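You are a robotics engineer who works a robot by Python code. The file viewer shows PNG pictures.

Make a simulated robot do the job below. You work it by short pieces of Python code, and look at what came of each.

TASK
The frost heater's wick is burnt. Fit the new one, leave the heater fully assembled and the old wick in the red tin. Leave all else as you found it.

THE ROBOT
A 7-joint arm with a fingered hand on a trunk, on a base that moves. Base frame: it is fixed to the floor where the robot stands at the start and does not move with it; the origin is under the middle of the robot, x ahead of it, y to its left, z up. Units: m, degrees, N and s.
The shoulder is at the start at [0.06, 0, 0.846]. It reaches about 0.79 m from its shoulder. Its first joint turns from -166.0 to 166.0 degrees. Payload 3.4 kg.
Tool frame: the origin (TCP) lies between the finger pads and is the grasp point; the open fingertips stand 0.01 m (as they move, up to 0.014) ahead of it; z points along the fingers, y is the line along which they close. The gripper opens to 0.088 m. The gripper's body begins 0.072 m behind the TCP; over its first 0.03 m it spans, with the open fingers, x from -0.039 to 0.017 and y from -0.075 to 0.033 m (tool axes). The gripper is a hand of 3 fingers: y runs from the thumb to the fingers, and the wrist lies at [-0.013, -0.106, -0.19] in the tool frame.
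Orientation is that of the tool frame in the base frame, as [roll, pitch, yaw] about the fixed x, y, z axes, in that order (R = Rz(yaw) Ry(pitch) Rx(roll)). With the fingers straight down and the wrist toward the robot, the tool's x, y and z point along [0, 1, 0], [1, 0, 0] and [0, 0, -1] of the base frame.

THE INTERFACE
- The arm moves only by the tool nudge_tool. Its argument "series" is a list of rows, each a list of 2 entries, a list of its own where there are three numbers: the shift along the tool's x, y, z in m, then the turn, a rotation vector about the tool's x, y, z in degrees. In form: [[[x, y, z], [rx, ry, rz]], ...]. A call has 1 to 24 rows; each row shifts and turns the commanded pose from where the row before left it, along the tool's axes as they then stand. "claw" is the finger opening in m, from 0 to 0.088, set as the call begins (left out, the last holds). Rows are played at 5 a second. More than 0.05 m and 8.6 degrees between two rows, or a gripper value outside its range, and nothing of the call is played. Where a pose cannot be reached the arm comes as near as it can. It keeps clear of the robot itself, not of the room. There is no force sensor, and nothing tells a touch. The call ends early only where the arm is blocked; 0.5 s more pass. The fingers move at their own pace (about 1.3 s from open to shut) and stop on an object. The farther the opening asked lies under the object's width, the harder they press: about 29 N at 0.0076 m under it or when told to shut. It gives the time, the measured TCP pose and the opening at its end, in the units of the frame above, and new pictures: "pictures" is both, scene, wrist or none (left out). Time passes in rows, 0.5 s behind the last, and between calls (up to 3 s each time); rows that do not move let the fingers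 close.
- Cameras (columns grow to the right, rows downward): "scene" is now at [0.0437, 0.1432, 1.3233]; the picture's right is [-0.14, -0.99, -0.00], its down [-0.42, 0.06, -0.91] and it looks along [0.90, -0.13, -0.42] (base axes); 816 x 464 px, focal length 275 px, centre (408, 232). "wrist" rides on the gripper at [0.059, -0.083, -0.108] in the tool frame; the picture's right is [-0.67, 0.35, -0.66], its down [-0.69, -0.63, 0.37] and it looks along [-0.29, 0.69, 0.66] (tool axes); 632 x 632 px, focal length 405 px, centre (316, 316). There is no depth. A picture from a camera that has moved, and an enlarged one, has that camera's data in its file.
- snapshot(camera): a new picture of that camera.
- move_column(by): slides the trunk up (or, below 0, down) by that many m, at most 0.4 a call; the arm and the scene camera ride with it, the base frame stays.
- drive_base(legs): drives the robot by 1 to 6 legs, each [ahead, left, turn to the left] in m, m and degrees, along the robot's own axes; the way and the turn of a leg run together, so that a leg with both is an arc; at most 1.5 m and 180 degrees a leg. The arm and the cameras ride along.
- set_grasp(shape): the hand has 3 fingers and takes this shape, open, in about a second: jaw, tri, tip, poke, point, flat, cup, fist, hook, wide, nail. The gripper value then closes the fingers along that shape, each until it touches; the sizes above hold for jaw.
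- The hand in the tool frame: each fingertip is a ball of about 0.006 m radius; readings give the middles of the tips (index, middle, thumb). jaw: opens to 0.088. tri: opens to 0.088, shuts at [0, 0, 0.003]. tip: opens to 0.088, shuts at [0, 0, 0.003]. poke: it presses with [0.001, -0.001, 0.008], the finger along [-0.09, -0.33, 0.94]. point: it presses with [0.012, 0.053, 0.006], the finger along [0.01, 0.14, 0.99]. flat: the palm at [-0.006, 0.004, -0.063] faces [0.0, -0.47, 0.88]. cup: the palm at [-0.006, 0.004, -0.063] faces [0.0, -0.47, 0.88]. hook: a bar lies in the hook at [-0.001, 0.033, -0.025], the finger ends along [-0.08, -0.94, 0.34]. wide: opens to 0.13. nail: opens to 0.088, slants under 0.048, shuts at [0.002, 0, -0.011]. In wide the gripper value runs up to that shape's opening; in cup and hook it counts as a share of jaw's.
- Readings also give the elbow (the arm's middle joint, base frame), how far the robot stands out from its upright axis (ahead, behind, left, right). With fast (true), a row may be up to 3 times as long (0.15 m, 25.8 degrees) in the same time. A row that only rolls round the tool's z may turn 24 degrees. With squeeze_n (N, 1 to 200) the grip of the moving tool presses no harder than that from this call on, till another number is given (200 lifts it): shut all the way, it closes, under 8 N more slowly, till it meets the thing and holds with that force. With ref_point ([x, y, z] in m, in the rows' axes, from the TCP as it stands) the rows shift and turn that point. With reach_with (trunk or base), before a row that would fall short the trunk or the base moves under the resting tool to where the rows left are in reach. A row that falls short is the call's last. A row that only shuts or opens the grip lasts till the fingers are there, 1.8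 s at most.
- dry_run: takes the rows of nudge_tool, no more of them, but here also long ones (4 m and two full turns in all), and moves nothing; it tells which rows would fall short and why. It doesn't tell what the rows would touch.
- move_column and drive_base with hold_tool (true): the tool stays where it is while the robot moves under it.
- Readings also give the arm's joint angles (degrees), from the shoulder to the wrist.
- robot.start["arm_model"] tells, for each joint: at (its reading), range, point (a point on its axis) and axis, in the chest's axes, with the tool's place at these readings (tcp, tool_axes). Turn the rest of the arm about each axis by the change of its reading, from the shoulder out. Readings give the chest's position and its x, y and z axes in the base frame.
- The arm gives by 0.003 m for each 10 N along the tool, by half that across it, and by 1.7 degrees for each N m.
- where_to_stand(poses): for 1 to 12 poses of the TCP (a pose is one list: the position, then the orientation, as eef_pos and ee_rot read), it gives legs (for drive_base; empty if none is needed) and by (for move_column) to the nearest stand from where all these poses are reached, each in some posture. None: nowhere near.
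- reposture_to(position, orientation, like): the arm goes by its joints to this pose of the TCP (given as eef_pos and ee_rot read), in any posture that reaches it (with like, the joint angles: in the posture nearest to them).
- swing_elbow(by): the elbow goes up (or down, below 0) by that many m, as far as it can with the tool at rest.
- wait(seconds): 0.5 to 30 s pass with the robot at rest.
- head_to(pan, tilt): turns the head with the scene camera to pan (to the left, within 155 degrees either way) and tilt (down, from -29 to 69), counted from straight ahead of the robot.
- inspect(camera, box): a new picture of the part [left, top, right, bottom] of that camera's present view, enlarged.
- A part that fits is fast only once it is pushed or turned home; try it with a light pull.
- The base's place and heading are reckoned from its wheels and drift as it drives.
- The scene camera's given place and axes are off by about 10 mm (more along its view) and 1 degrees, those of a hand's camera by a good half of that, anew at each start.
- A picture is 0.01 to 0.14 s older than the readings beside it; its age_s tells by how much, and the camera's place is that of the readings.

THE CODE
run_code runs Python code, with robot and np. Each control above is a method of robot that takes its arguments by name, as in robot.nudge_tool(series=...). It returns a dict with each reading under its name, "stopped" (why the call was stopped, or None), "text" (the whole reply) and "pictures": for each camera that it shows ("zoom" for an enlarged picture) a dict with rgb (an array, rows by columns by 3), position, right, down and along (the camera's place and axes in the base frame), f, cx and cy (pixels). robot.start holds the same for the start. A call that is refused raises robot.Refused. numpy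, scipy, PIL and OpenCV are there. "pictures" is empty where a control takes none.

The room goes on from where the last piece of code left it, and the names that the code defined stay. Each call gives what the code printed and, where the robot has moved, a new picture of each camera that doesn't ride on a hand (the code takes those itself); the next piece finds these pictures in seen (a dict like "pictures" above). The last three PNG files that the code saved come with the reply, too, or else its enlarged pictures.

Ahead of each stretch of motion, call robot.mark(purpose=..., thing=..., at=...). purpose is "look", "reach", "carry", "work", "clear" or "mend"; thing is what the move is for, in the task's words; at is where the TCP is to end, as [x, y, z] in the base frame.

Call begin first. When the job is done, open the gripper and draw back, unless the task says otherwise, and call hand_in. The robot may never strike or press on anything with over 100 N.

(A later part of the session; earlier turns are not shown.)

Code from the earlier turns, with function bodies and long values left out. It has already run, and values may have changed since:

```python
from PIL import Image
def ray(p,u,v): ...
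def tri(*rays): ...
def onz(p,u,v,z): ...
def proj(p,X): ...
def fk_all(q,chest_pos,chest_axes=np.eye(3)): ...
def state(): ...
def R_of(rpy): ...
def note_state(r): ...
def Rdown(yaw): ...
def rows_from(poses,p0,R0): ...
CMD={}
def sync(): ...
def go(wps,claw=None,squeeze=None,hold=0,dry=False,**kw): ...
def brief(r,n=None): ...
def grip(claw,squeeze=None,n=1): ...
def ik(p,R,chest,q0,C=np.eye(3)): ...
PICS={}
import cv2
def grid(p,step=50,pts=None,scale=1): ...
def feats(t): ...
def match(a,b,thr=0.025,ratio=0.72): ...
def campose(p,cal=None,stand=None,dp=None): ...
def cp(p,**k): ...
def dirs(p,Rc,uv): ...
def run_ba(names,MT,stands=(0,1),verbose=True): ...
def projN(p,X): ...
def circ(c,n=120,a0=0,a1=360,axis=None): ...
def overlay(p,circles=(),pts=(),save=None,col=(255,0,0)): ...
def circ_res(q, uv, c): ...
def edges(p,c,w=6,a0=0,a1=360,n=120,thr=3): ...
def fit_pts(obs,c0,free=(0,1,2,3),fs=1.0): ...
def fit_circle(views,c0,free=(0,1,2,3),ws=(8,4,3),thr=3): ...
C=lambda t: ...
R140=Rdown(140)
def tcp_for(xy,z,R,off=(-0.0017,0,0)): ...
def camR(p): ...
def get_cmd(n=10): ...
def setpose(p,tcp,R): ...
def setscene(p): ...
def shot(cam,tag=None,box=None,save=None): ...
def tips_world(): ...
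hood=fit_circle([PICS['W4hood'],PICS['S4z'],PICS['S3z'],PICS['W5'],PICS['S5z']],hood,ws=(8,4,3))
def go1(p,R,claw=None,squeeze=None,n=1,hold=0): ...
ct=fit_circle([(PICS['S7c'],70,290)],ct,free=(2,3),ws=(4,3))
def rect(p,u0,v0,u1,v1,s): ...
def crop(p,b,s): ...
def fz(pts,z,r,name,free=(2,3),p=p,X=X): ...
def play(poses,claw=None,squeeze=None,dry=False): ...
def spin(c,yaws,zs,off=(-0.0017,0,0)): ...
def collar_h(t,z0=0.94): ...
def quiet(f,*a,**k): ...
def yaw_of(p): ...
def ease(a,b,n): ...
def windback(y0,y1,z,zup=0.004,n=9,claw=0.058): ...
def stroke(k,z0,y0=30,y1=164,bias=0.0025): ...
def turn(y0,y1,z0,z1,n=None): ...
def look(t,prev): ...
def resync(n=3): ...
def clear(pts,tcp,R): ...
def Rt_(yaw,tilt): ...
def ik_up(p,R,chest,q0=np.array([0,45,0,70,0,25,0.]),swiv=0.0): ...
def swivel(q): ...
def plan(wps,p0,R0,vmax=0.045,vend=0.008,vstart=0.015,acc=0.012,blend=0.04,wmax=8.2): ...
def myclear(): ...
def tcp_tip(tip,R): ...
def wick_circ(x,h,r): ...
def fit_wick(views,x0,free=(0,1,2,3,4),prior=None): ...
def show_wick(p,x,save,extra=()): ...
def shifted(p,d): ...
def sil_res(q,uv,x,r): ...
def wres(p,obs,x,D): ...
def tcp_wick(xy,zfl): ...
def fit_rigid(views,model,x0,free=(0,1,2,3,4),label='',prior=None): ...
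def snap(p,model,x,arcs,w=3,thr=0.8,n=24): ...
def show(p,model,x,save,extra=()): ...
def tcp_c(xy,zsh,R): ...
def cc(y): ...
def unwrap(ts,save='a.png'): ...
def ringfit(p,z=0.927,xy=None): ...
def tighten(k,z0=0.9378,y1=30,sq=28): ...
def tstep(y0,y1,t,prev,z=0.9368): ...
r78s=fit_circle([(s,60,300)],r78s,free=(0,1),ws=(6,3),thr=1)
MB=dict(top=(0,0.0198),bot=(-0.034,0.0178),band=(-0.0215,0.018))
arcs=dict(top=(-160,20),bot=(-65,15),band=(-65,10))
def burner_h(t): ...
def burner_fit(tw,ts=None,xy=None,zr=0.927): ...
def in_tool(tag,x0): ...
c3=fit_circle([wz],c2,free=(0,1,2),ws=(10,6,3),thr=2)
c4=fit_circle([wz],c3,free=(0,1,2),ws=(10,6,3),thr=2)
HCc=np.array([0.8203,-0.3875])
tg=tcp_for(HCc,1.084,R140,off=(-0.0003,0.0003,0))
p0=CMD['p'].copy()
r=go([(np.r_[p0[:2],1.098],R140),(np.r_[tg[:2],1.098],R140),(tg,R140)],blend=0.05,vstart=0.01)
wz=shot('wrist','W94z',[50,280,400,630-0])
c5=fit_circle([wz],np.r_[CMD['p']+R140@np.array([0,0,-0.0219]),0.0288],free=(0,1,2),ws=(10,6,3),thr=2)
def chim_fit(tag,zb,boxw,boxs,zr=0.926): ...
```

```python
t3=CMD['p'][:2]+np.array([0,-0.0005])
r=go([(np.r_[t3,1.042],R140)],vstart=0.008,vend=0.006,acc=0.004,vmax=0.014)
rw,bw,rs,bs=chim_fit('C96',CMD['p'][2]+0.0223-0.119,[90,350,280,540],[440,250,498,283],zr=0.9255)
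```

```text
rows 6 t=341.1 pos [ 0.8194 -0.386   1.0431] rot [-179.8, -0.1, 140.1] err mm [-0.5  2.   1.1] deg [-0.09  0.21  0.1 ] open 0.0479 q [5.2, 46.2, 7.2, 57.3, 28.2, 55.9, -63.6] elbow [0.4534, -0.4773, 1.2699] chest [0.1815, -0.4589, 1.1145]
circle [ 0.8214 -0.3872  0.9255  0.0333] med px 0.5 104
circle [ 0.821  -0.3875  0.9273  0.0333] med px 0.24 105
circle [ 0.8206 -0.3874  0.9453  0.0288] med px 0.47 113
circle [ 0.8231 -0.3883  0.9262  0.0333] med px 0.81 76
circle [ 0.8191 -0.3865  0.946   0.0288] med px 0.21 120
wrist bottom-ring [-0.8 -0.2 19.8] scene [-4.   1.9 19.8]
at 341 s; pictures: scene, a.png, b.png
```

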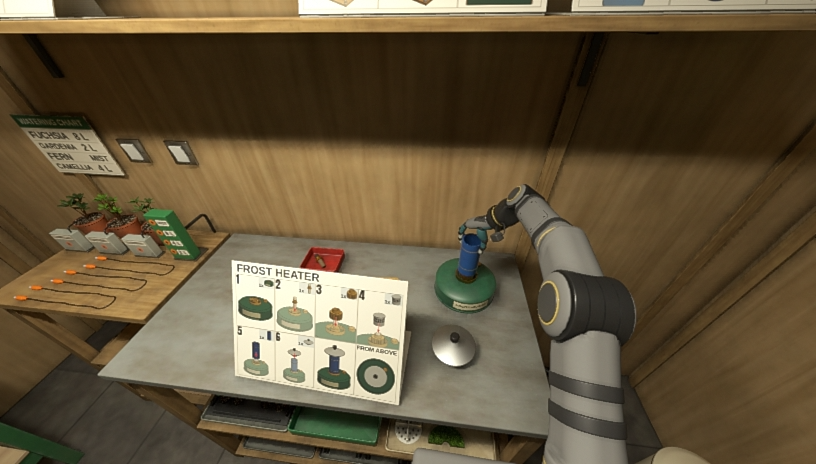

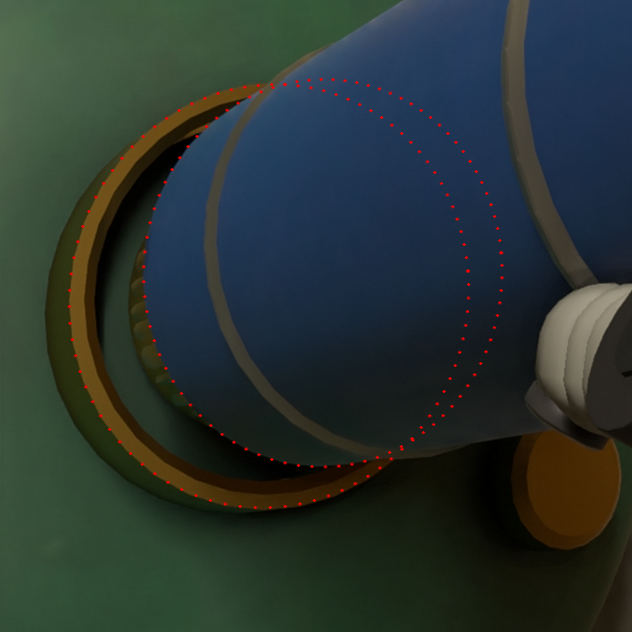

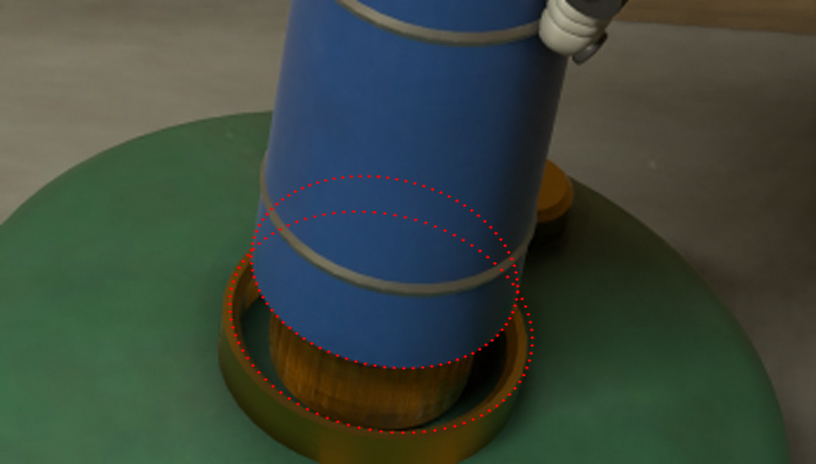

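```python
t4=t3+np.array([0.0006,0])
robot.mark(purpose="work",thing="chimney",at=[float(t4[0]),float(t4[1]),1.005])
poses=[(np.r_[t4,z],R140) for z in (1.038,1.033,1.028,1.023,1.018,1.014,1.011,1.008,1.005,1.005)]
r=play(poses,claw=0.0,squeeze=26)
def chim_top(tag,zr):
    wz=shot('wrist',tag+'w',[110,260,420,570]);sz=shot('scene',tag+'s',[425,232,517,284],save='b.png')
    rw=ringfit(wz,zr,xy=HCc)
    tp=fit_circle([wz],np.r_[CMD['p']+R140@np.array([-0.0009,0.0005,-0.023]),0.0288],free=(0,1,2),ws=(10,6,3),thr=2)
    print('ring',rw,'top-ring',np.round((tp-rw)[:3]*1000,1),'in tool',np.round(R140.T@(tp[:3]-CMD['p'])*1000,1))
    overlay(wz,[rw,tp],save='a.png');return rw,tp
rw,tp=chim_top('C97',0.922)
for t in ['W11','W13']:
    p=PICS[t];a=ringfit(p,0.927,xy=np.array([0.8225,-0.3855]));b=quiet(fit_circle,[p],ct,free=(0,1,2),ws=(5,3),thr=2);print(t,np.round((b-a)[:3]*1000,1))
```

```text
rows 10 t=343.2 pos [ 0.8205 -0.3873  1.0119] rot [179.8, 0.2, 140.0] err mm [0.  0.7 6.9] deg [ 0.02 -0.28  0.  ] open 0.0439 q [4.5, 47.9, 5.8, 60.2, 31.2, 51.9, -67.3] elbow [0.454, -0.4737, 1.262] chest [0.1806, -0.4597, 1.1147]
[[0.0057, 0.0321, 0.0033], [-0.0101, 0.032, 0.0028], [0.0, -0.0303, 0.0023]]
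circle [ 0.8219 -0.3876  1.0276  0.0288] med px 0.3 68
ring [ 0.8205 -0.3879  0.9211  0.0333] top-ring [  1.5   0.2 106.5] in tool [ -0.8   1.3 -22.6]
W11 [ -1.7  -0.2 108.5]
W13 [ -1.2   2.  109.5]
at 343 s; pictures: scene, b.png, a.png
```

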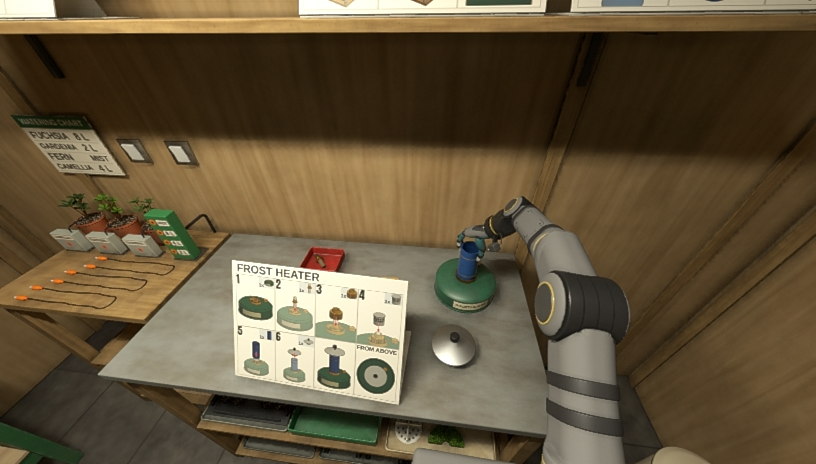

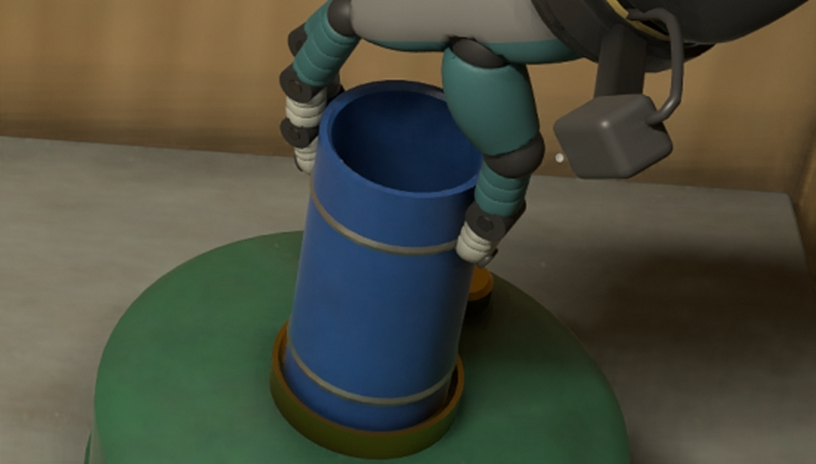

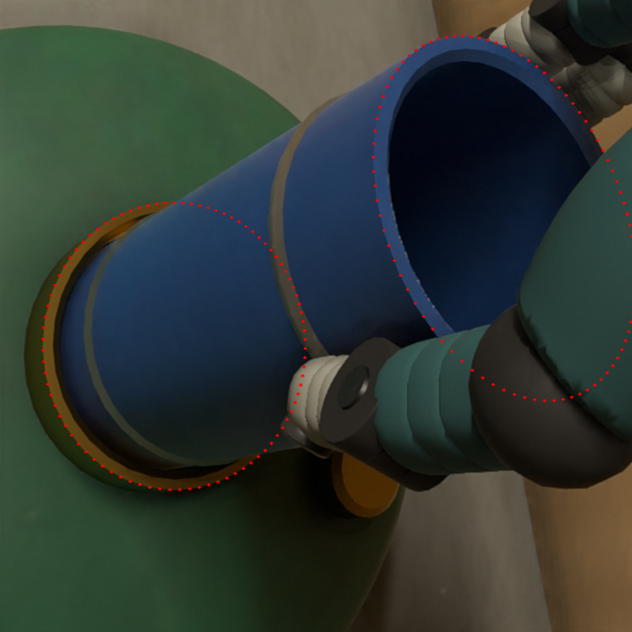

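```python
t5=t4+np.array([-0.0008,0])
poses=[(np.r_[t5,z],R140) for z in (1.009,1.012,1.0145,1.0145)]
r=play(poses)
rw,tp=chim_top('C98',0.928)
```

```text
rows 4 t=344.2 pos [ 0.8207 -0.3882  1.0128] rot [-179.8, -0.1, 140.1] err mm [ 1.  -0.2 -1.7] deg [-0.09  0.21  0.1 ] open 0.0439 q [4.6, 47.5, 5.7, 60.3, 31.0, 52.6, -67.0] elbow [0.4558, -0.4732, 1.2648] chest [0.1804, -0.4583, 1.1141]
[[0.0057, 0.0321, 0.0033], [-0.0101, 0.032, 0.0028], [0.0, -0.0303, 0.0023]]
circle [ 0.8204 -0.388   1.0367  0.0288] med px 0.2 68
ring [ 0.8206 -0.3876  0.9291  0.0333] top-ring [ -0.2  -0.4 107.7] in tool [ -0.5   0.4 -22.2]
at 344 s; pictures: scene, b.png, a.png
```

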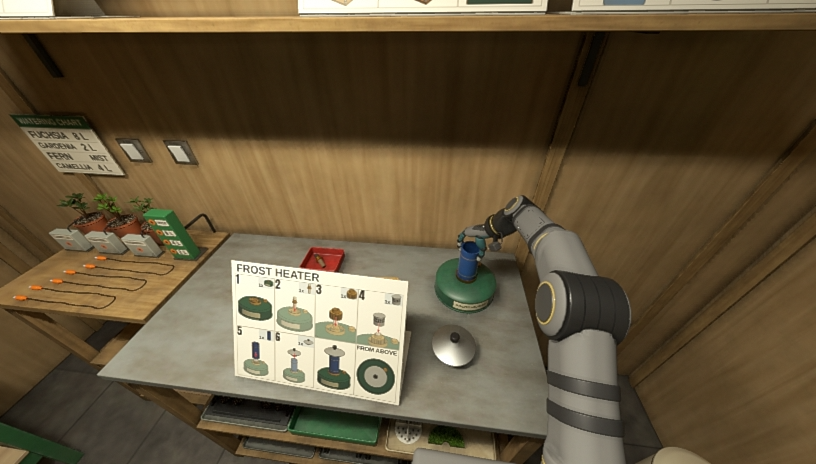

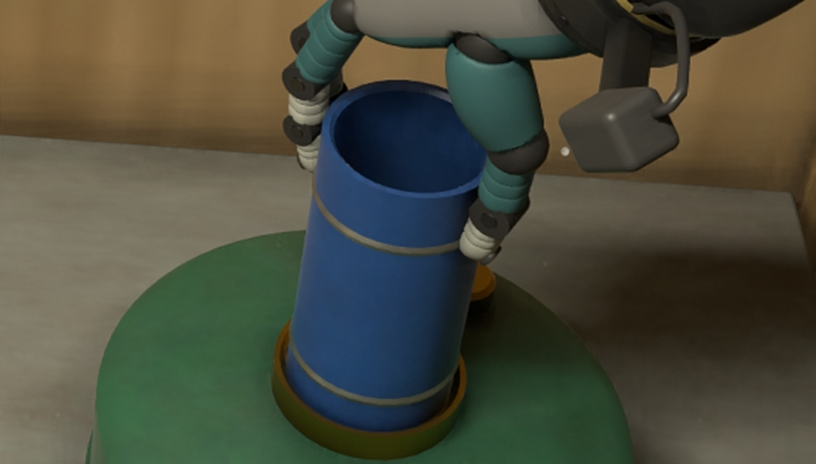

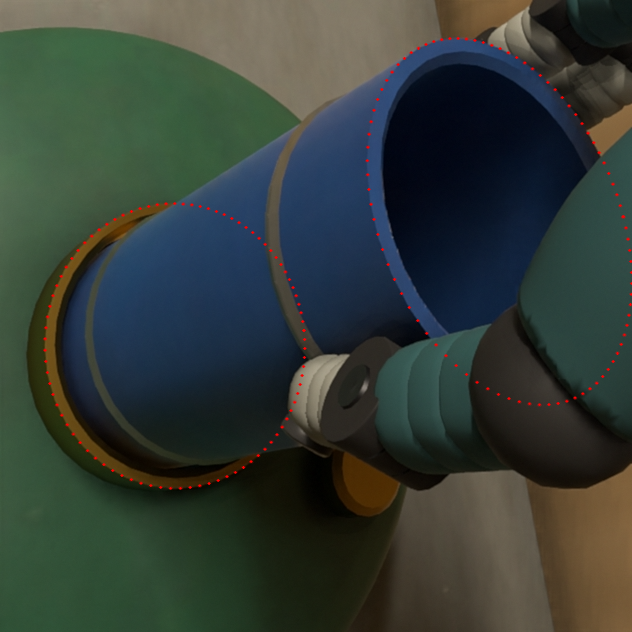

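```python
def reg(a,b,mask):
    A=cv2.cvtColor(a,cv2.COLOR_RGB2GRAY).astype(np.float32);B=cv2.cvtColor(b,cv2.COLOR_RGB2GRAY).astype(np.float32)
    A=cv2.GaussianBlur(A,(0,0),1.2);B=cv2.GaussianBlur(B,(0,0),1.2)
    ys,xs=np.nonzero(mask);from scipy.ndimage import map_coordinates as mc;from scipy.optimize import least_squares as ls
    f=lambda d:(lambda v:(v-v.mean())/v.std()-(A[ys,xs]-A[ys,xs].mean())/A[ys,xs].std())(mc(B,[ys+d[1],xs+d[0]],order=1))
    return np.round(ls(f,[0.3,0.3],diff_step=None,x_scale=1).x,2)
def M(shape,box):
    m=np.zeros(shape[:2],bool);m[box[1]:box[3],box[0]:box[2]]=1;return m
a,b=PICS['C97s']['rgb'],PICS['C98s']['rgb']
print('mm/px',0.80/PICS['C97s']['f']*1000)
for n,bx in dict(band_lo=(300,360,440,415),band_hi=(320,205,450,260),ring=(300,432,450,462),tankL=(85,240,260,440),bench=(700,160,812,260)).items(): print(n,reg(a,b,M(a.shape,bx)))
wa=shot('wrist','C98ww',[115,410,215,510]);Image.fromarray(wa['rgb']).save('a.png')
```

```text
mm/px 0.3284476741799073
band_lo [2.27 0.58]
band_hi [2.52 0.52]
ring [2.19 0.73]
tankL [ 1.46 -0.29]
bench [ 2.6 -1.3]
at 344 s; pictures: a.png
```

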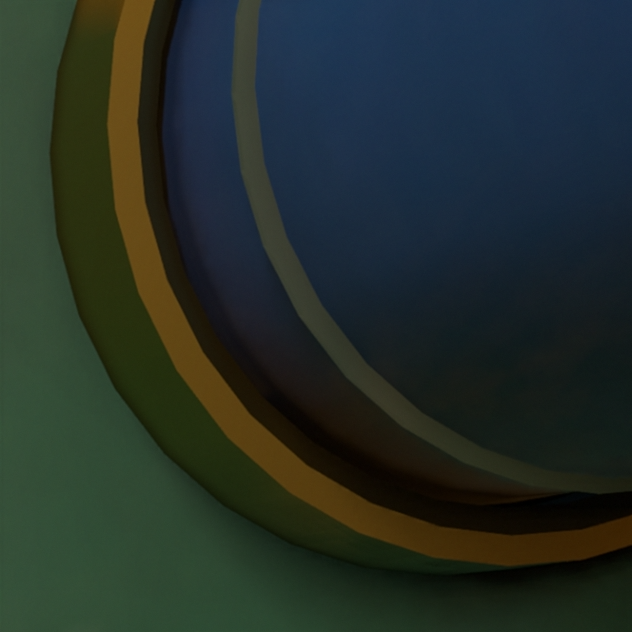

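```python
def rewarp(p,ref):
    # put picture p in the pixel grid of ref (same camera, other zoom box)
    H,W=ref['rgb'].shape[:2];u,v=np.meshgrid(np.arange(W)+0.5,np.arange(H)+0.5)
    x=(u-ref['cx'])/ref['f']*p['f']+p['cx']-0.5;y=(v-ref['cy'])/ref['f']*p['f']+p['cy']-0.5
    return cv2.remap(p['rgb'],x.astype(np.float32),y.astype(np.float32),cv2.INTER_CUBIC)
ref=PICS['C95s']
tags=['S80z','S81z','s_pr2','s_pl2','s_pl3','s_pr3','S90r','C95s']
ims=[rewarp(PICS[t],ref) for t in tags]
out=[cv2.resize(im[130:464,200:560],None,fx=1.3,fy=1.3) for im in ims]
for im,t in zip(out,tags): cv2.putText(im,t,(5,25),0,0.8,(255,255,0),2)
Image.fromarray(np.vstack([np.hstack(out[:4]),np.hstack(out[4:])])).save('a.png')
print([ (t,round(PICS[t]['f'])) for t in tags])
```

```text
[('S80z', 2770), ('S81z', 2770), ('s_pr2', 2770), ('s_pl2', 2770), ('s_pl3', 2770), ('s_pr3', 2770), ('S90r', 2770), ('C95s', 3861)]
at 344 s; pictures: a.png
```

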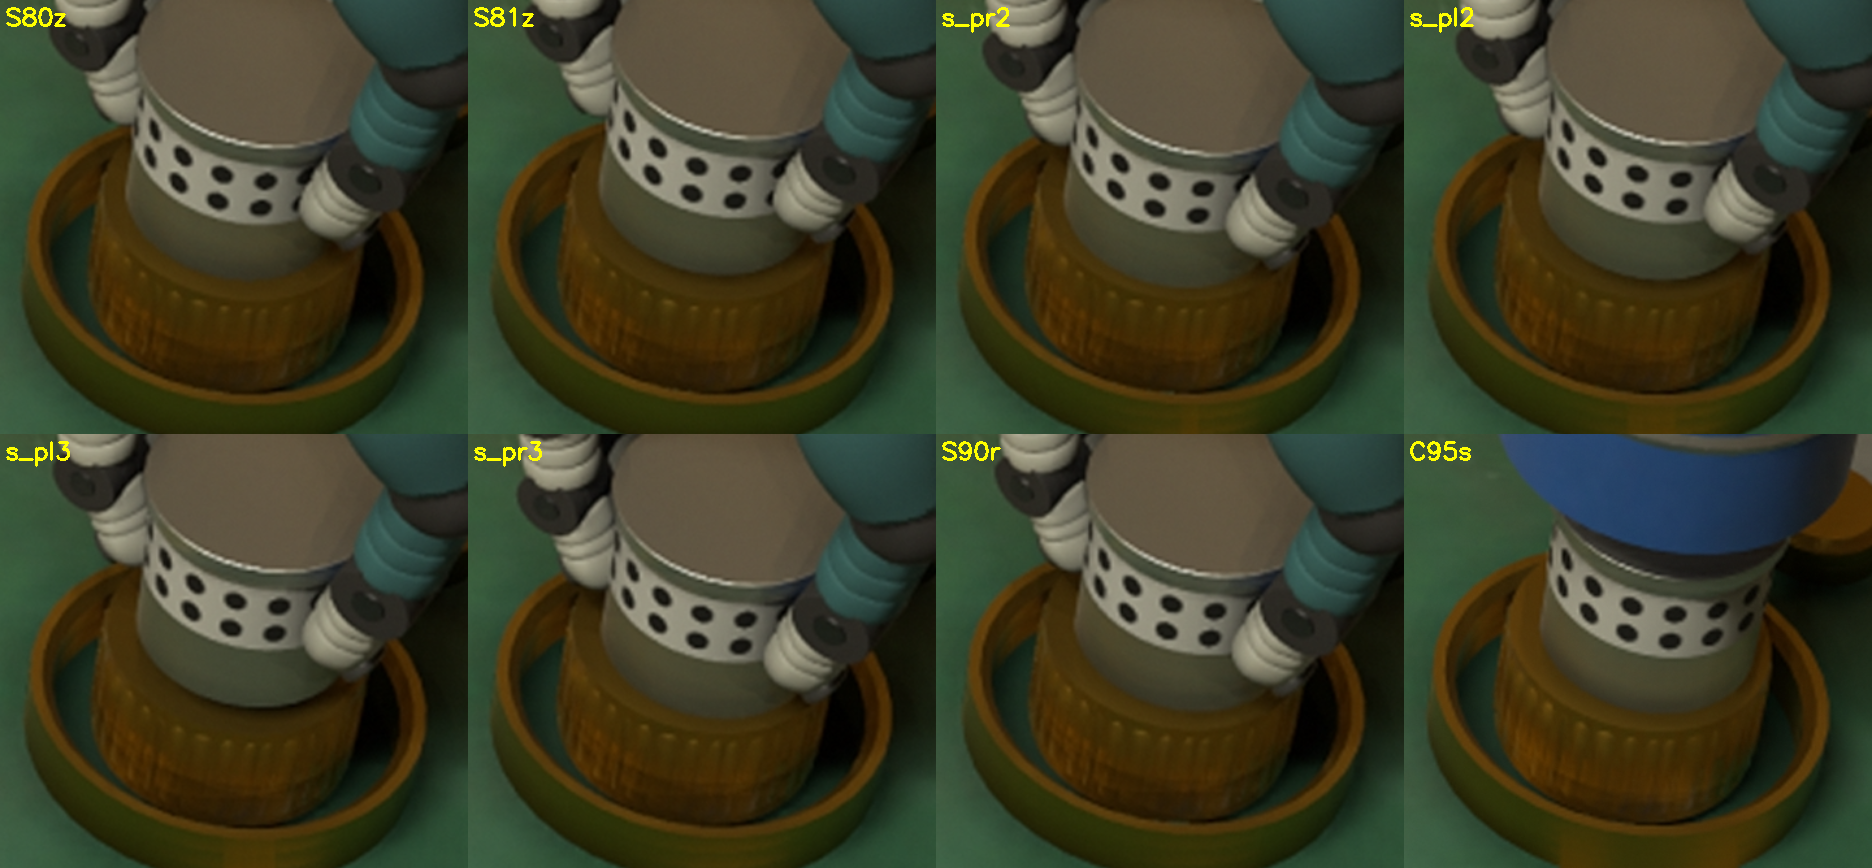

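```python
print(MB,arcs)
def holes(p,x,r=None):
    g=cv2.cvtColor(p['rgb'],cv2.COLOR_RGB2GRAY).astype(np.float32)
    bg=cv2.morphologyEx(g,cv2.MORPH_CLOSE,np.ones((41,41),np.uint8))
    m=((g<0.5*bg)&(bg>55)).astype(np.uint8);n,lab,st,ce=cv2.connectedComponentsWithStats(m)
    out=[];q=cp(p)
    for k in range(1,n):
        if not(80<st[k,4]<1200) or st[k,2]>50 or st[k,3]>50: continue
        u,v=ce[k]+0.5
        d=q['along']+q['right']*(u-q['cx'])/q['f']+q['down']*(v-q['cy'])/q['f'];o=q['position']
        e=o[:2]-x[:2];A=d[:2]@d[:2];B=e@d[:2];Cc=e@e-r*r;D=B*B-A*Cc
        if D<0: continue
        t=(-B-np.sqrt(D))/A;P=o+t*d;dz=(P[2]-x[2])*1000
        if -20<dz<-4: out.append((round(float(np.degrees(np.arctan2(P[1]-x[1],P[0]-x[0]))%360),1),round(float(dz),1),round(u),round(v)))
    return sorted(out)
res={}
for t in ['W17z','W18z']:
    x,rr=burner_fit(t,None,xy=np.array([0.8222,-0.3855]),zr=0.927);res[t]=(x,rr);print(x,rr)
    print(holes(PICS[t],x,MB['band'][1] if abs(MB['band'][1]-0.017)<0.003 else MB['band'][0]))
Image.fromarray(np.hstack([PICS['W17z']['rgb'],PICS['W18z']['rgb']])).save('a.png')
```

```text
{'top': (0, 0.0198), 'bot': (np.float64(-0.03462648138356794), 0.0178), 'band': (np.float64(-0.02018322565844588), 0.018)} {'top': (-160, 20), 'bot': (-65, 15), 'band': (-65, 10)}
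W17z wrist only: top-ring mm [ 0.37  0.38 46.01] tilt [ 0.04 -0.51] 70
[ 0.8223 -0.3848  0.9728  0.0006 -0.009 ] [ 0.822  -0.3852  0.9268  0.0333]
[(157.7, -9.9, 267, 190), (157.8, -16.2, 244, 201), (180.6, -16.3, 239, 253), (180.6, -9.9, 262, 242), (203.2, -9.9, 276, 295), (203.3, -16.4, 252, 305)]
W18z wrist only: top-ring mm [-0.31 -0.   47.06] tilt [-0.64 -0.45] 67
[ 0.8213 -0.3848  0.9739 -0.0111 -0.0079] [ 0.8216 -0.3848  0.9269  0.0333]
[(136.1, -9.9, 341, 151), (136.9, -16.0, 309, 169), (157.9, -9.9, 321, 196), (158.2, -16.2, 289, 213), (180.5, -9.9, 320, 256), (180.7, -16.3, 286, 271), (203.2, -9.9, 338, 319), (203.6, -16.4, 304, 333), (212.7, -7.2, 368, 337)]
at 344 s; pictures: a.png
```

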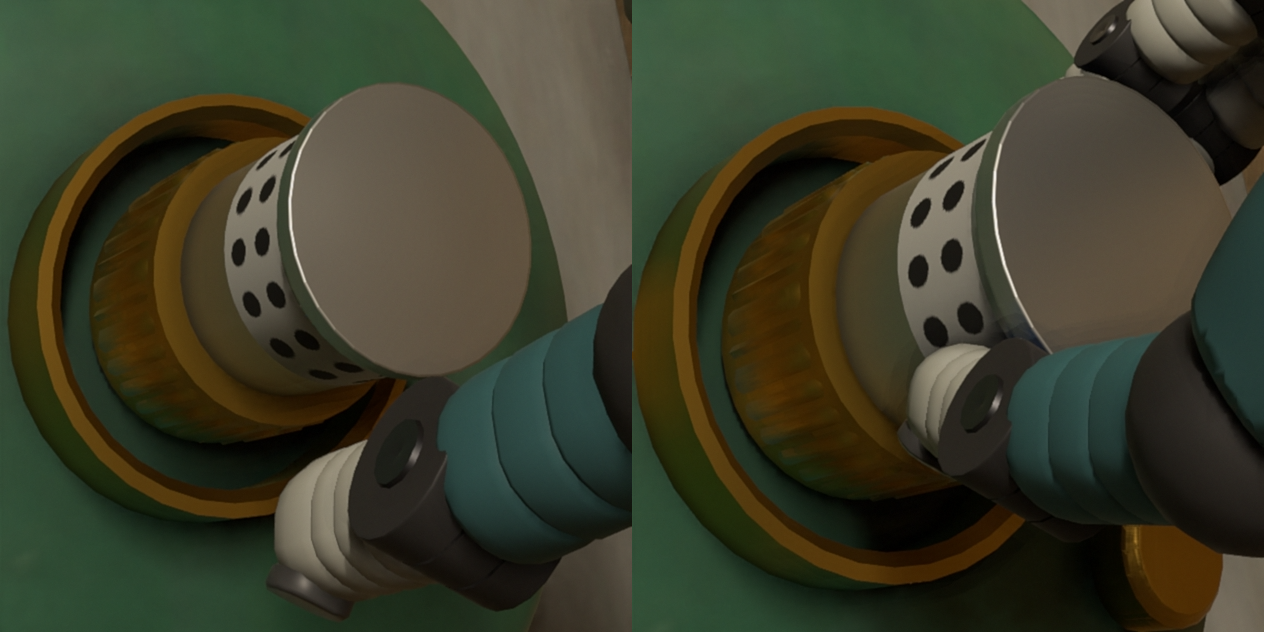

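```python
def yawmod(t,x0):
    p=PICS[t];x=np.array(x0,float)
    best=None
    for dz in (-0.002,0,0.002):
        y=x.copy();y[2]+=dz
        try:
            y=quiet(fit_rigid,[(p,snap(p,MB,y,arcs,w=10),1)],MB,y,free=(0,1,2))
            for w in (4,3): y=quiet(fit_rigid,[(p,snap(p,MB,y,arcs,w=w),1)],MB,y)
        except Exception as e: continue
        o=snap(p,MB,y,arcs,w=3);sc=sum((abs(circ_res(cp(p),uv,wick_circ(y,*MB[k])))<1.2).sum() for k,uv in o.items() if len(uv))
        if best is None or sc>best[0]:best=(sc,y)
    x=best[1];h=[a for a in holes(p,x,0.018) if 150<a[0]<208 and -11.5<a[1]<-8.5]
    print(t,np.round(p['tcp'],4),'sc',best[0],'tool',np.round(p['R'].T@(x[:3]-p['tcp'])*1000,1),'holes mod',[round(a[0]%22.5,1) for a in h],'tips y',np.round(p['tips'][:,1],4))
for t in ['W18z','W19z','W20z','W21z','W74z','W75z','W76z','W77z','W78z','W79z','W80z','W81z','W82z','w_pr2','w_pl2','w_pl3','w_pr3']:
    p=PICS[t]
    try: yawmod(t,np.r_[p['tcp']+p['R']@np.array([-0.0015,0,-0.014]),0,0])
    except Exception as e: print(t,'x',e)
tags=['W70z','W71z','W72z','W74z','W75z','W76z','W77z','W78z']
ims=[cv2.resize(PICS[t]['rgb'],(400,400)) for t in tags]
for im,t in zip(ims,tags): cv2.putText(im,t,(5,25),0,0.8,(255,255,0),2)
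Image.fromarray(np.vstack([np.hstack(ims[i:i+4]) for i in (0,4)])).save('a.png')
```

```text
W18z [ 0.8205 -0.3842  0.961 ] sc 67 tool [ -1.    0.1 -12.9] holes mod [0.3, 0.5, 0.7] tips y [ 0.0202  0.0188 -0.0207]
W19z [ 0.8205 -0.3842  0.996 ] sc 68 tool [ -1.5  -0.3 -12.6] holes mod [22.0, 22.3, 0.0] tips y [ 0.0197  0.0192 -0.0207]
W20z [ 0.63   -0.46    0.8712] sc 61 tool [ -1.3  -0.6 -13.1] holes mod [22.3, 0.1] tips y [ 0.0197  0.0192 -0.0205]
W21z [ 0.63   -0.46    0.8712] sc 55 tool [ -1.6  -0.3 -12.5] holes mod [1.2, 1.6, 21.8] tips y [ 0.032   0.0329 -0.0341]
W74z [ 0.6832 -0.5385  0.904 ] sc 9 tool [-2.4  3.5 -8.3] holes mod [] tips y [ 0.0362  0.0365 -0.0368]
W75z [ 0.6822 -0.5397  0.8705] sc 58 tool [ -0.5   0.8 -13.1] holes mod [16.3, 17.0] tips y [ 0.0305  0.0315 -0.0304]
W76z [ 0.6822 -0.5397  0.8705] sc 64 tool [ -0.1  -0.4 -14.5] holes mod [16.1, 16.9] tips y [ 0.0212  0.0207 -0.0213]
W77z [ 0.6822 -0.5377  0.8905] sc 64 tool [ -1.2   0.3 -13.7] holes mod [15.2, 16.4] tips y [ 0.0214  0.0207 -0.0213]
W78z [ 0.8189 -0.3869  0.9864] sc 68 tool [ -1.4   0.1 -13.8] holes mod [5.4, 5.6] tips y [ 0.0202  0.0207 -0.0215]
W79z [ 0.8197 -0.3858  0.9609] sc 68 tool [ -1.3   0.1 -13.7] holes mod [6.1, 6.1] tips y [ 0.0202  0.0207 -0.0215]
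W80z [ 0.8201 -0.3858  0.9539] sc 63 tool [ -1.9   0.2 -14.2] holes mod [5.7, 5.8, 4.8] tips y [ 0.019   0.0204 -0.0199]
W81z [ 0.8193 -0.3862  0.9614] sc 58 tool [ -2.1   0.2 -13.6] holes mod [5.4, 5.5, 4.0] tips y [ 0.019   0.0204 -0.0201]
W82z [ 0.8184 -0.3862  0.9754] sc 70 tool [ -2.5   0.6 -13.8] holes mod [9.4, 9.6] tips y [ 0.0193  0.0207 -0.0205]
w_pr2 [ 0.8175 -0.3869  0.9515] sc 66 tool [ -1.7   0.3 -15.6] holes mod [5.3, 5.4, 1.4] tips y [ 0.0196  0.0201 -0.0202]
w_pl2 [ 0.8175 -0.3869  0.9605] sc 67 tool [ -2.1   0.6 -14.7] holes mod [7.8, 7.9] tips y [ 0.0189  0.0201 -0.0197]
w_pl3 [ 0.8175 -0.3869  0.963 ] sc 68 tool [ -2.2   0.6 -14.7] holes mod [7.8, 7.9] tips y [ 0.0189  0.0201 -0.0197]
w_pr3 [ 0.818  -0.3869  0.947 ] sc 28 tool [  0.4  -4.6 -20.6] holes mod [] tips y [ 0.0176  0.0205 -0.0197]
at 344 s; pictures: a.png
```

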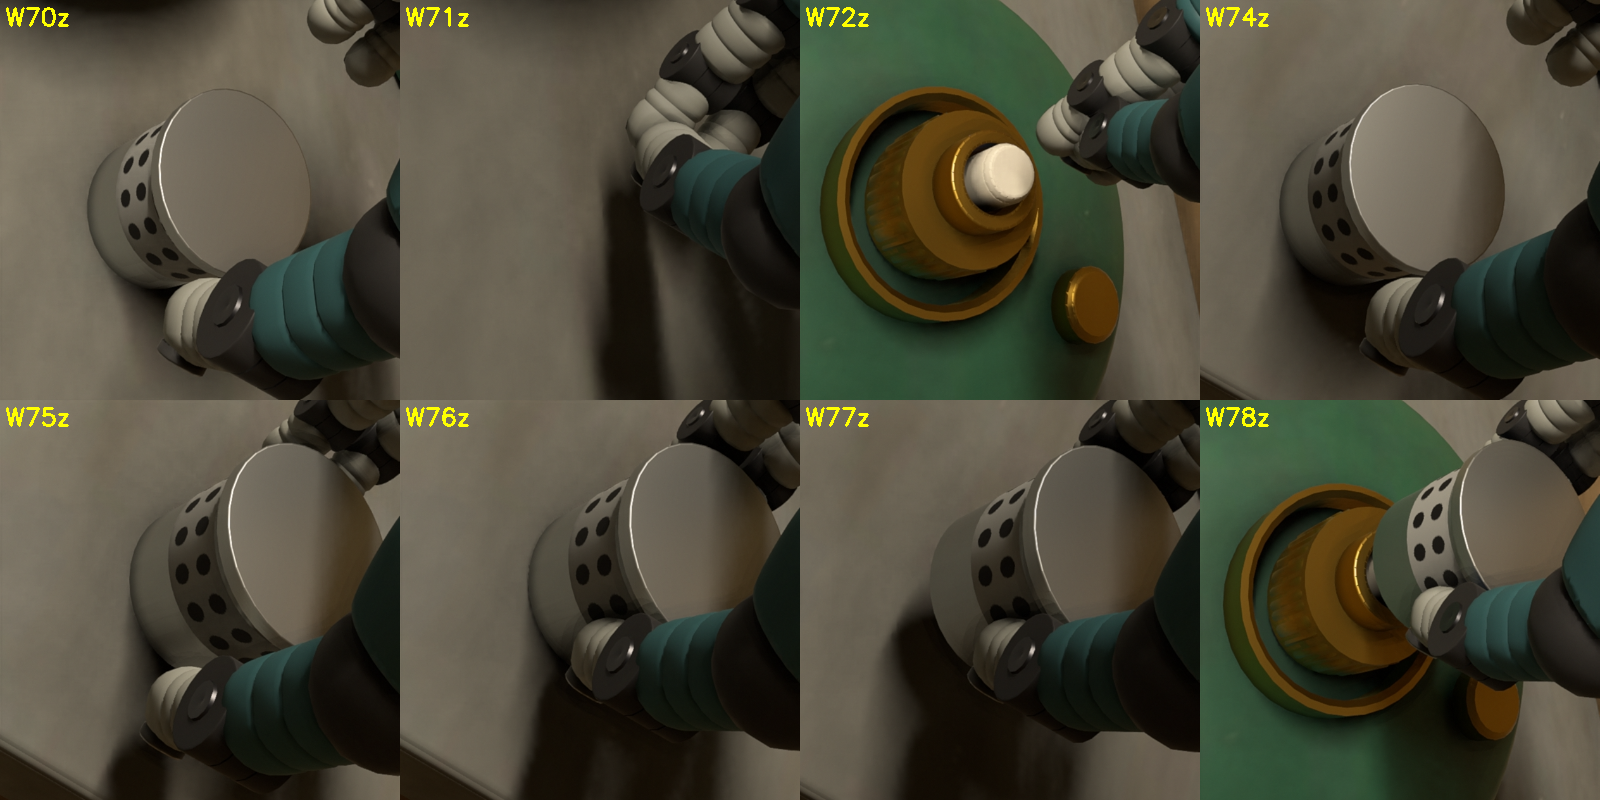

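```python
from scipy.ndimage import map_coordinates as mc
# burner holes against ring and silhouette in the head pictures
def cent(im,boxes):
    g=cv2.cvtColor(im,cv2.COLOR_RGB2GRAY).astype(np.float32);bg=cv2.morphologyEx(g,cv2.MORPH_CLOSE,np.ones((25,25),np.uint8))
    m=((g<0.6*bg)&(bg>90)).astype(np.uint8);n,lab,st,ce=cv2.connectedComponentsWithStats(m)
    return np.array(sorted([ce[k] for k in range(1,n) if 80<st[k,4]<260 and 335<ce[k][0]<420 and 235<ce[k][1]<305 and st[k,2]<20],key=lambda c:(round(c[0]/18),c[1])))
ims={t:rewarp(PICS[t],ref) for t in ['S80z','S81z','s_pr2','s_pl2','s_pl3','s_pr3','S90r','C95s','S94z','S91b']}
A=ims['C95s']
for t,im in ims.items():
    dr=reg(A,im,M(A.shape,(212,300,300,440))|M(A.shape,(300,425,500,460)))
    dl=reg(A,im,M(A.shape,(296,268,318,300)))
    c=cent(im,None)-dr
    print(t,'ring',dr,'burner left edge x',round(dl[0]-dr[0],2),'holes',np.round(c,1).tolist())
p=PICS['C98ww']
rw=fit_circle([(p,140,250)],[0.8206,-0.3876,0.9295,0.0333],free=(0,1,2),ws=(14,6,3),thr=1)
overlay(p,[rw],save='a.png')
p=PICS['W14b'];a=fit_circle([(p,100,250)],[0.8225,-0.3855,0.928,0.0333],free=(0,1,2),ws=(14,6,3),thr=1)
```

```text
S80z ring [-1.68  1.29] burner left edge x 5.09 holes [[341.9, 248.6], [338.3, 269.1], [368.6, 283.1], [372.1, 262.7], [405.5, 267.9], [401.8, 288.3]]
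S81z ring [-0.4   1.31] burner left edge x -4.11 holes [[345.8, 242.0], [341.8, 262.9], [376.0, 256.2], [372.1, 277.1], [405.3, 282.8], [409.5, 261.9]]
s_pr2 ring [-1.05  1.2 ] burner left edge x -5.55 holes [[342.4, 253.8], [338.8, 274.4], [368.8, 288.6], [372.4, 268.1], [406.0, 273.4], [402.3, 294.2]]
s_pl2 ring [0.52 1.86] burner left edge x -2.0 holes [[347.6, 248.4], [344.6, 269.3], [378.5, 261.4], [375.2, 282.2], [412.3, 265.7], [408.9, 286.5]]
s_pl3 ring [0.66 2.01] burner left edge x -1.03 holes [[348.9, 243.0], [345.7, 263.7], [379.9, 256.1], [376.4, 276.9], [413.5, 260.3], [410.4, 281.0]]
s_pr3 ring [-0.8   0.72] burner left edge x -1.45 holes [[349.6, 254.1], [346.1, 274.7], [380.4, 267.3], [376.6, 287.7], [414.0, 271.8], [410.4, 292.3]]
S90r ring [ 2.35 -1.96] burner left edge x -0.7 holes [[348.1, 248.4], [344.6, 269.2], [378.4, 262.4], [374.5, 283.1], [411.8, 267.9], [408.1, 288.7]]
C95s ring [0. 0.] burner left edge x 0.0 holes [[345.1, 246.9], [341.6, 267.5], [374.8, 262.0], [371.1, 282.5], [404.2, 288.9], [408.0, 268.4]]
S94z ring [-0.49 -0.62] burner left edge x -0.14 holes [[345.4, 247.5], [341.9, 268.1], [375.0, 262.6], [371.2, 283.0], [404.5, 289.6], [408.5, 269.1]]
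S91b ring [ 0.   -1.36] burner left edge x -2.62 holes [[405.3, 289.9]]
circle [ 0.8208 -0.3875  0.9286  0.0333] med px 0.5 91
circle [ 0.8274 -0.384   0.9144  0.0333] med px 0.25 117
at 344 s; pictures: a.png
```

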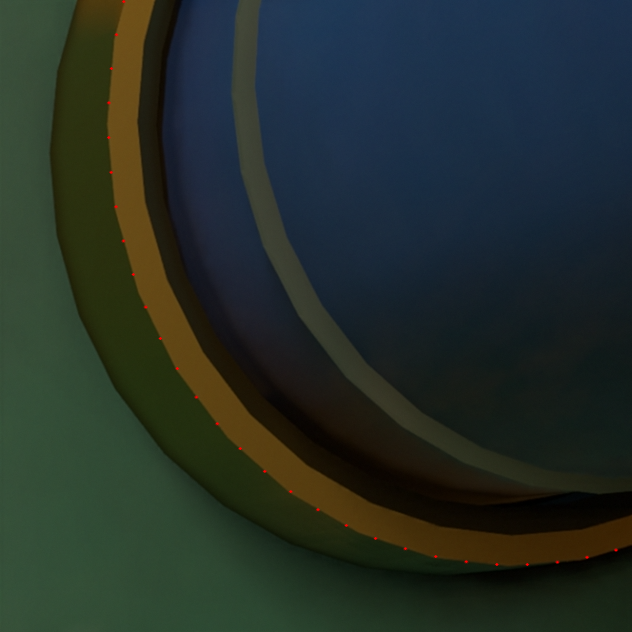

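```python
def up(p,box,k):
    q=dict(p);im=p['rgb'][box[1]:box[3],box[0]:box[2]];q['rgb']=cv2.resize(im,None,fx=k,fy=k,interpolation=cv2.INTER_CUBIC)
    q['f']=p['f']*k;q['cx']=(p['cx']-box[0])*k;q['cy']=(p['cy']-box[1])*k;return q
def gam(im): return (255*(im/255.)**0.6).astype(np.uint8)
a=up(PICS['C95w'],(20,100,440,520),1.5);b=up(PICS['C95s'],(210,150,540,464),2)
Image.fromarray(np.hstack([gam(a['rgb'])[:628],gam(b['rgb'])[:628]])).save('a.png')
for t in ['S14z','S15z','S17z','S14b']: print(t,PICS[t]['f'],PICS[t]['position'],PICS[t]['stand'])
print(PICS['C95s']['position'])
Image.fromarray(np.vstack([gam(PICS['S15z']['rgb']),gam(PICS['S17z']['rgb'])])).save('b.png')
```

```text
S14z 1190.9 [ 0.2208 -0.2828  1.5498] 2
S15z 1820.3 [ 0.2208 -0.2828  1.5498] 2
S17z 2123.7 [ 0.2208 -0.2828  1.5498] 2
S14b 3640.7 [ 0.2208 -0.2828  1.5498] 2
[ 0.2203 -0.287   1.5689]
at 344 s; pictures: a.png, b.png
```

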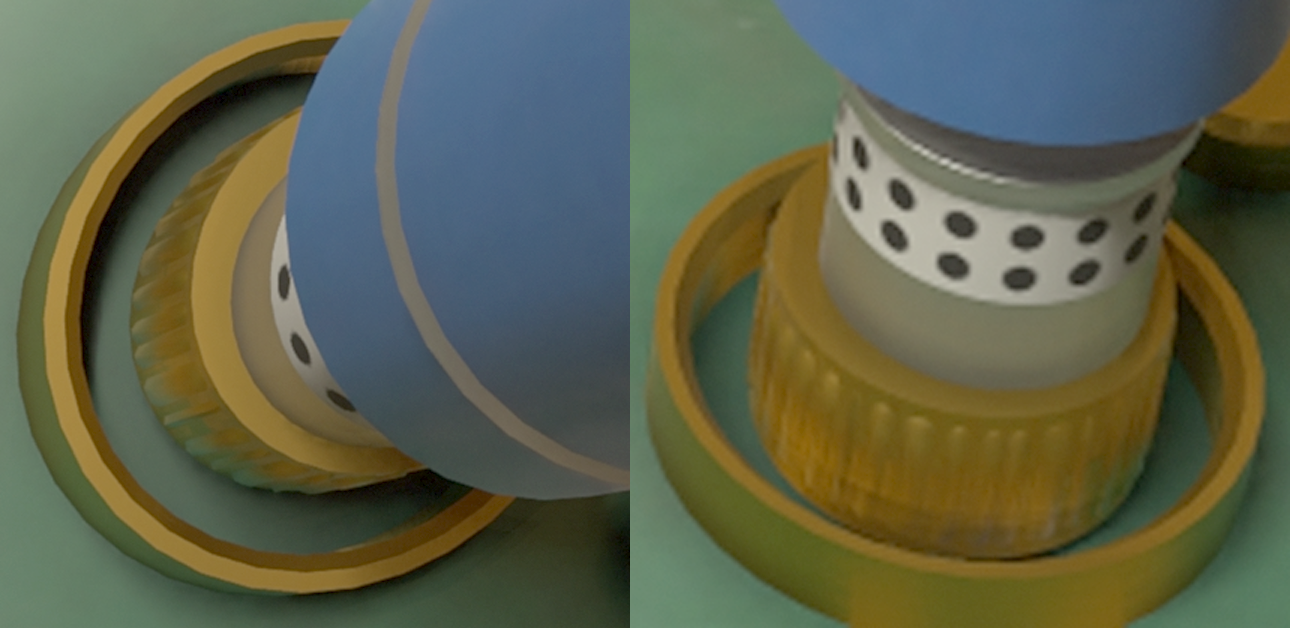

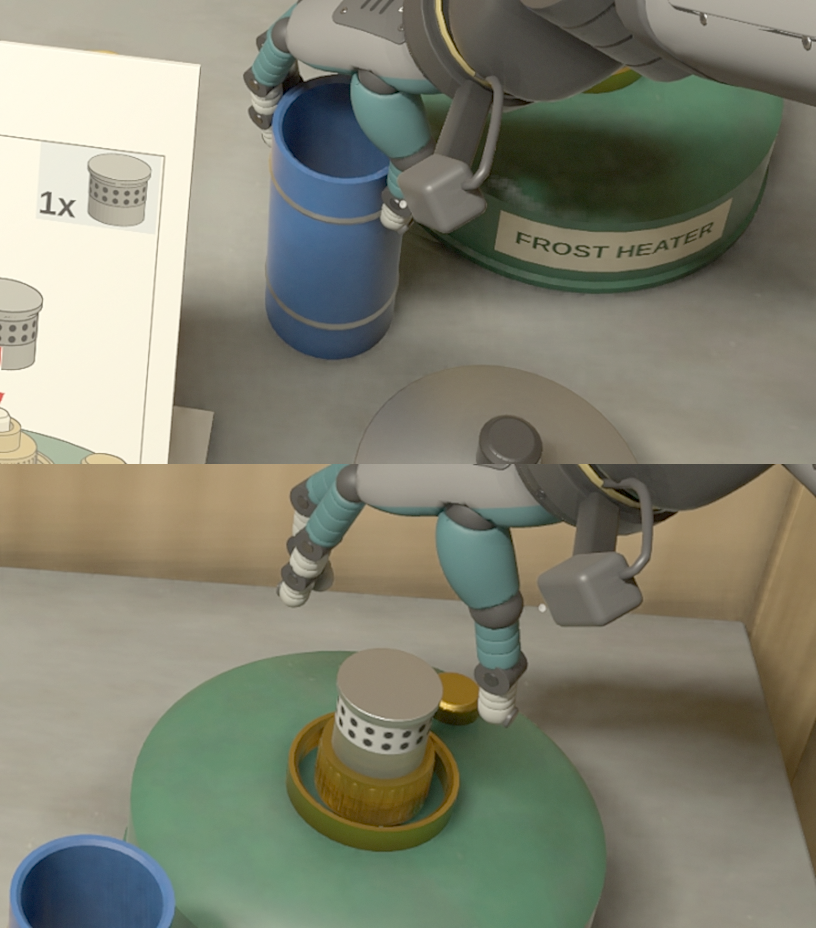

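```python
def warp_plane(p,ref,X):
    # view p seen from ref, on the upright plane through X
    q=cp(p);g=cp(ref);H,W=ref['rgb'].shape[:2];u,v=np.meshgrid(np.arange(W)+0.5,np.arange(H)+0.5)
    d=g['along']+g['right']*((u-g['cx'])/g['f'])[...,None]+g['down']*((v-g['cy'])/g['f'])[...,None]
    n=g['along'];t=((X-g['position'])@n)/(d@n);P=g['position']+d*t[...,None]
    e=P-q['position'];x=(e@q['right'])/(e@q['along'])*q['f']+q['cx']-0.5;y=(e@q['down'])/(e@q['along'])*q['f']+q['cy']-0.5
    return cv2.remap(p['rgb'],x.astype(np.float32),y.astype(np.float32),cv2.INTER_CUBIC)
o=warp_plane(PICS['S17z'],ref,np.array([0.81,-0.387,0.94]))
mk=M(A.shape,(212,300,300,440))|M(A.shape,(300,425,500,460))
best=None
G=lambda im:cv2.cvtColor(im,cv2.COLOR_RGB2GRAY).astype(np.float32)
res_=cv2.matchTemplate(G(o),G(A)[365:440,230:520],cv2.TM_CCOEFF_NORMED);_,mx,_,loc=cv2.minMaxLoc(res_);print(mx,loc)
dx,dy=loc[0]-230,loc[1]-365
o2=cv2.warpAffine(o,np.float32([[1,0,-dx],[0,1,-dy]]),(816,464))
d=reg(A,o2,mk);print(d);o2=cv2.warpAffine(o2,np.float32([[1,0,-d[0]],[0,1,-d[1]]]),(816,464))
print('band lower edge shift',reg(A,o2,M(A.shape,(350,292,440,312))),'foot',reg(A,o2,M(A.shape,(350,325,440,352))),'left',reg(A,o2,M(A.shape,(296,268,318,300))))
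cr=lambda im:cv2.resize(gam(im)[150:464,210:540],None,fx=2,fy=2,interpolation=cv2.INTER_CUBIC)
Image.fromarray(np.hstack([cr(o2),cr(A)])).save('a.png')
```

```text
0.8951998949050903 (224, 360)
[-0.39 -1.  ]
band lower edge shift [-7.09 -0.56] foot [-3.66  0.39] left [-5.7   4.67]
at 344 s; pictures: a.png
```

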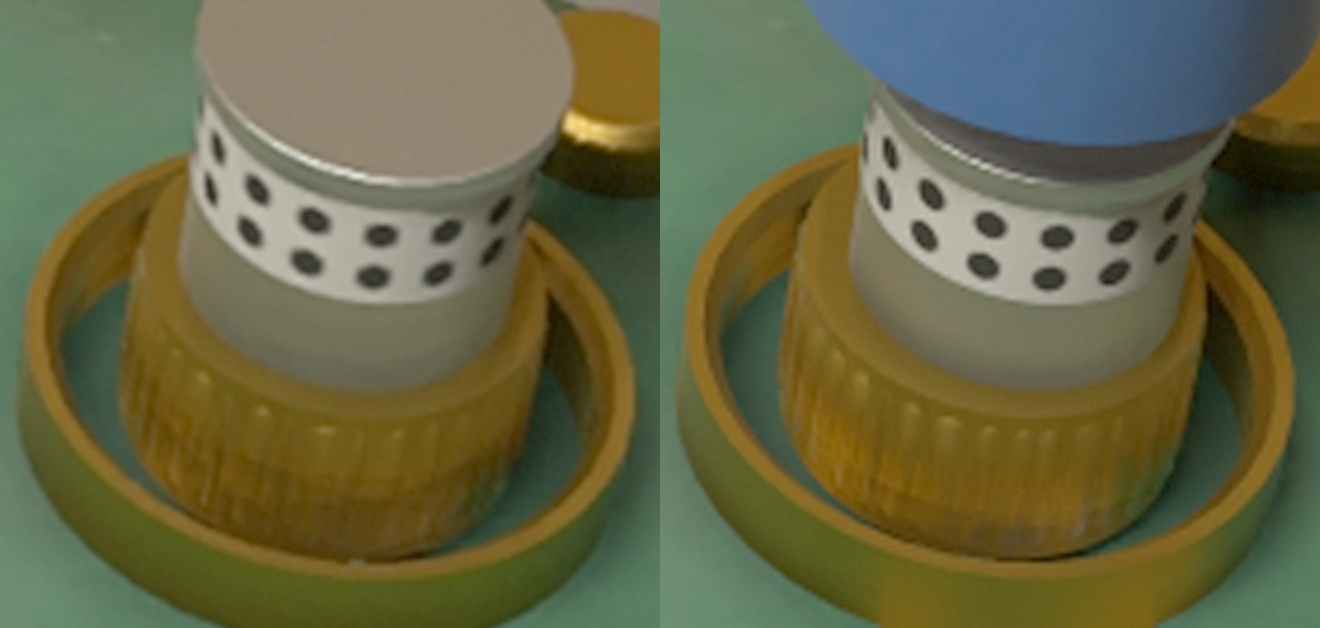

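```python
sh=shot('scene','S99h',[410,318,500,374])
h0=fit_circle([sh],[0.605,-0.352,0.8795,0.0583],free=(0,1),ws=(14,6,3),thr=2)
kn=np.array([h0[0],h0[1],h0[2]+0.041,0.012])
overlay(sh,[h0,kn,[h0[0],h0[1],h0[2]+0.026,0.012]],save='a.png')
print(hood)
for t in ['W5z','W6z','W7','W8','W9']:
    p=PICS[t];print(t,p['tcp'],p['f'])
Image.fromarray(np.hstack([gam(PICS['W5z']['rgb']),gam(PICS['W6z']['rgb'])])).save('b.png')
```

```text
circle [ 0.6056 -0.351   0.8795  0.0583] med px 0.93 105
[ 0.8237 -0.3856  1.0523  0.0583]
W5z [ 0.8213 -0.383   1.0873] 1280.5
W6z [ 0.8222 -0.3846  1.0883] 1280.5
W7 [ 0.8222 -0.3846  1.1283] 405.2
W8 [ 0.6   -0.345  0.915] 405.2
W9 [ 0.6   -0.345  0.915] 405.2
at 344 s; pictures: a.png, b.png
```

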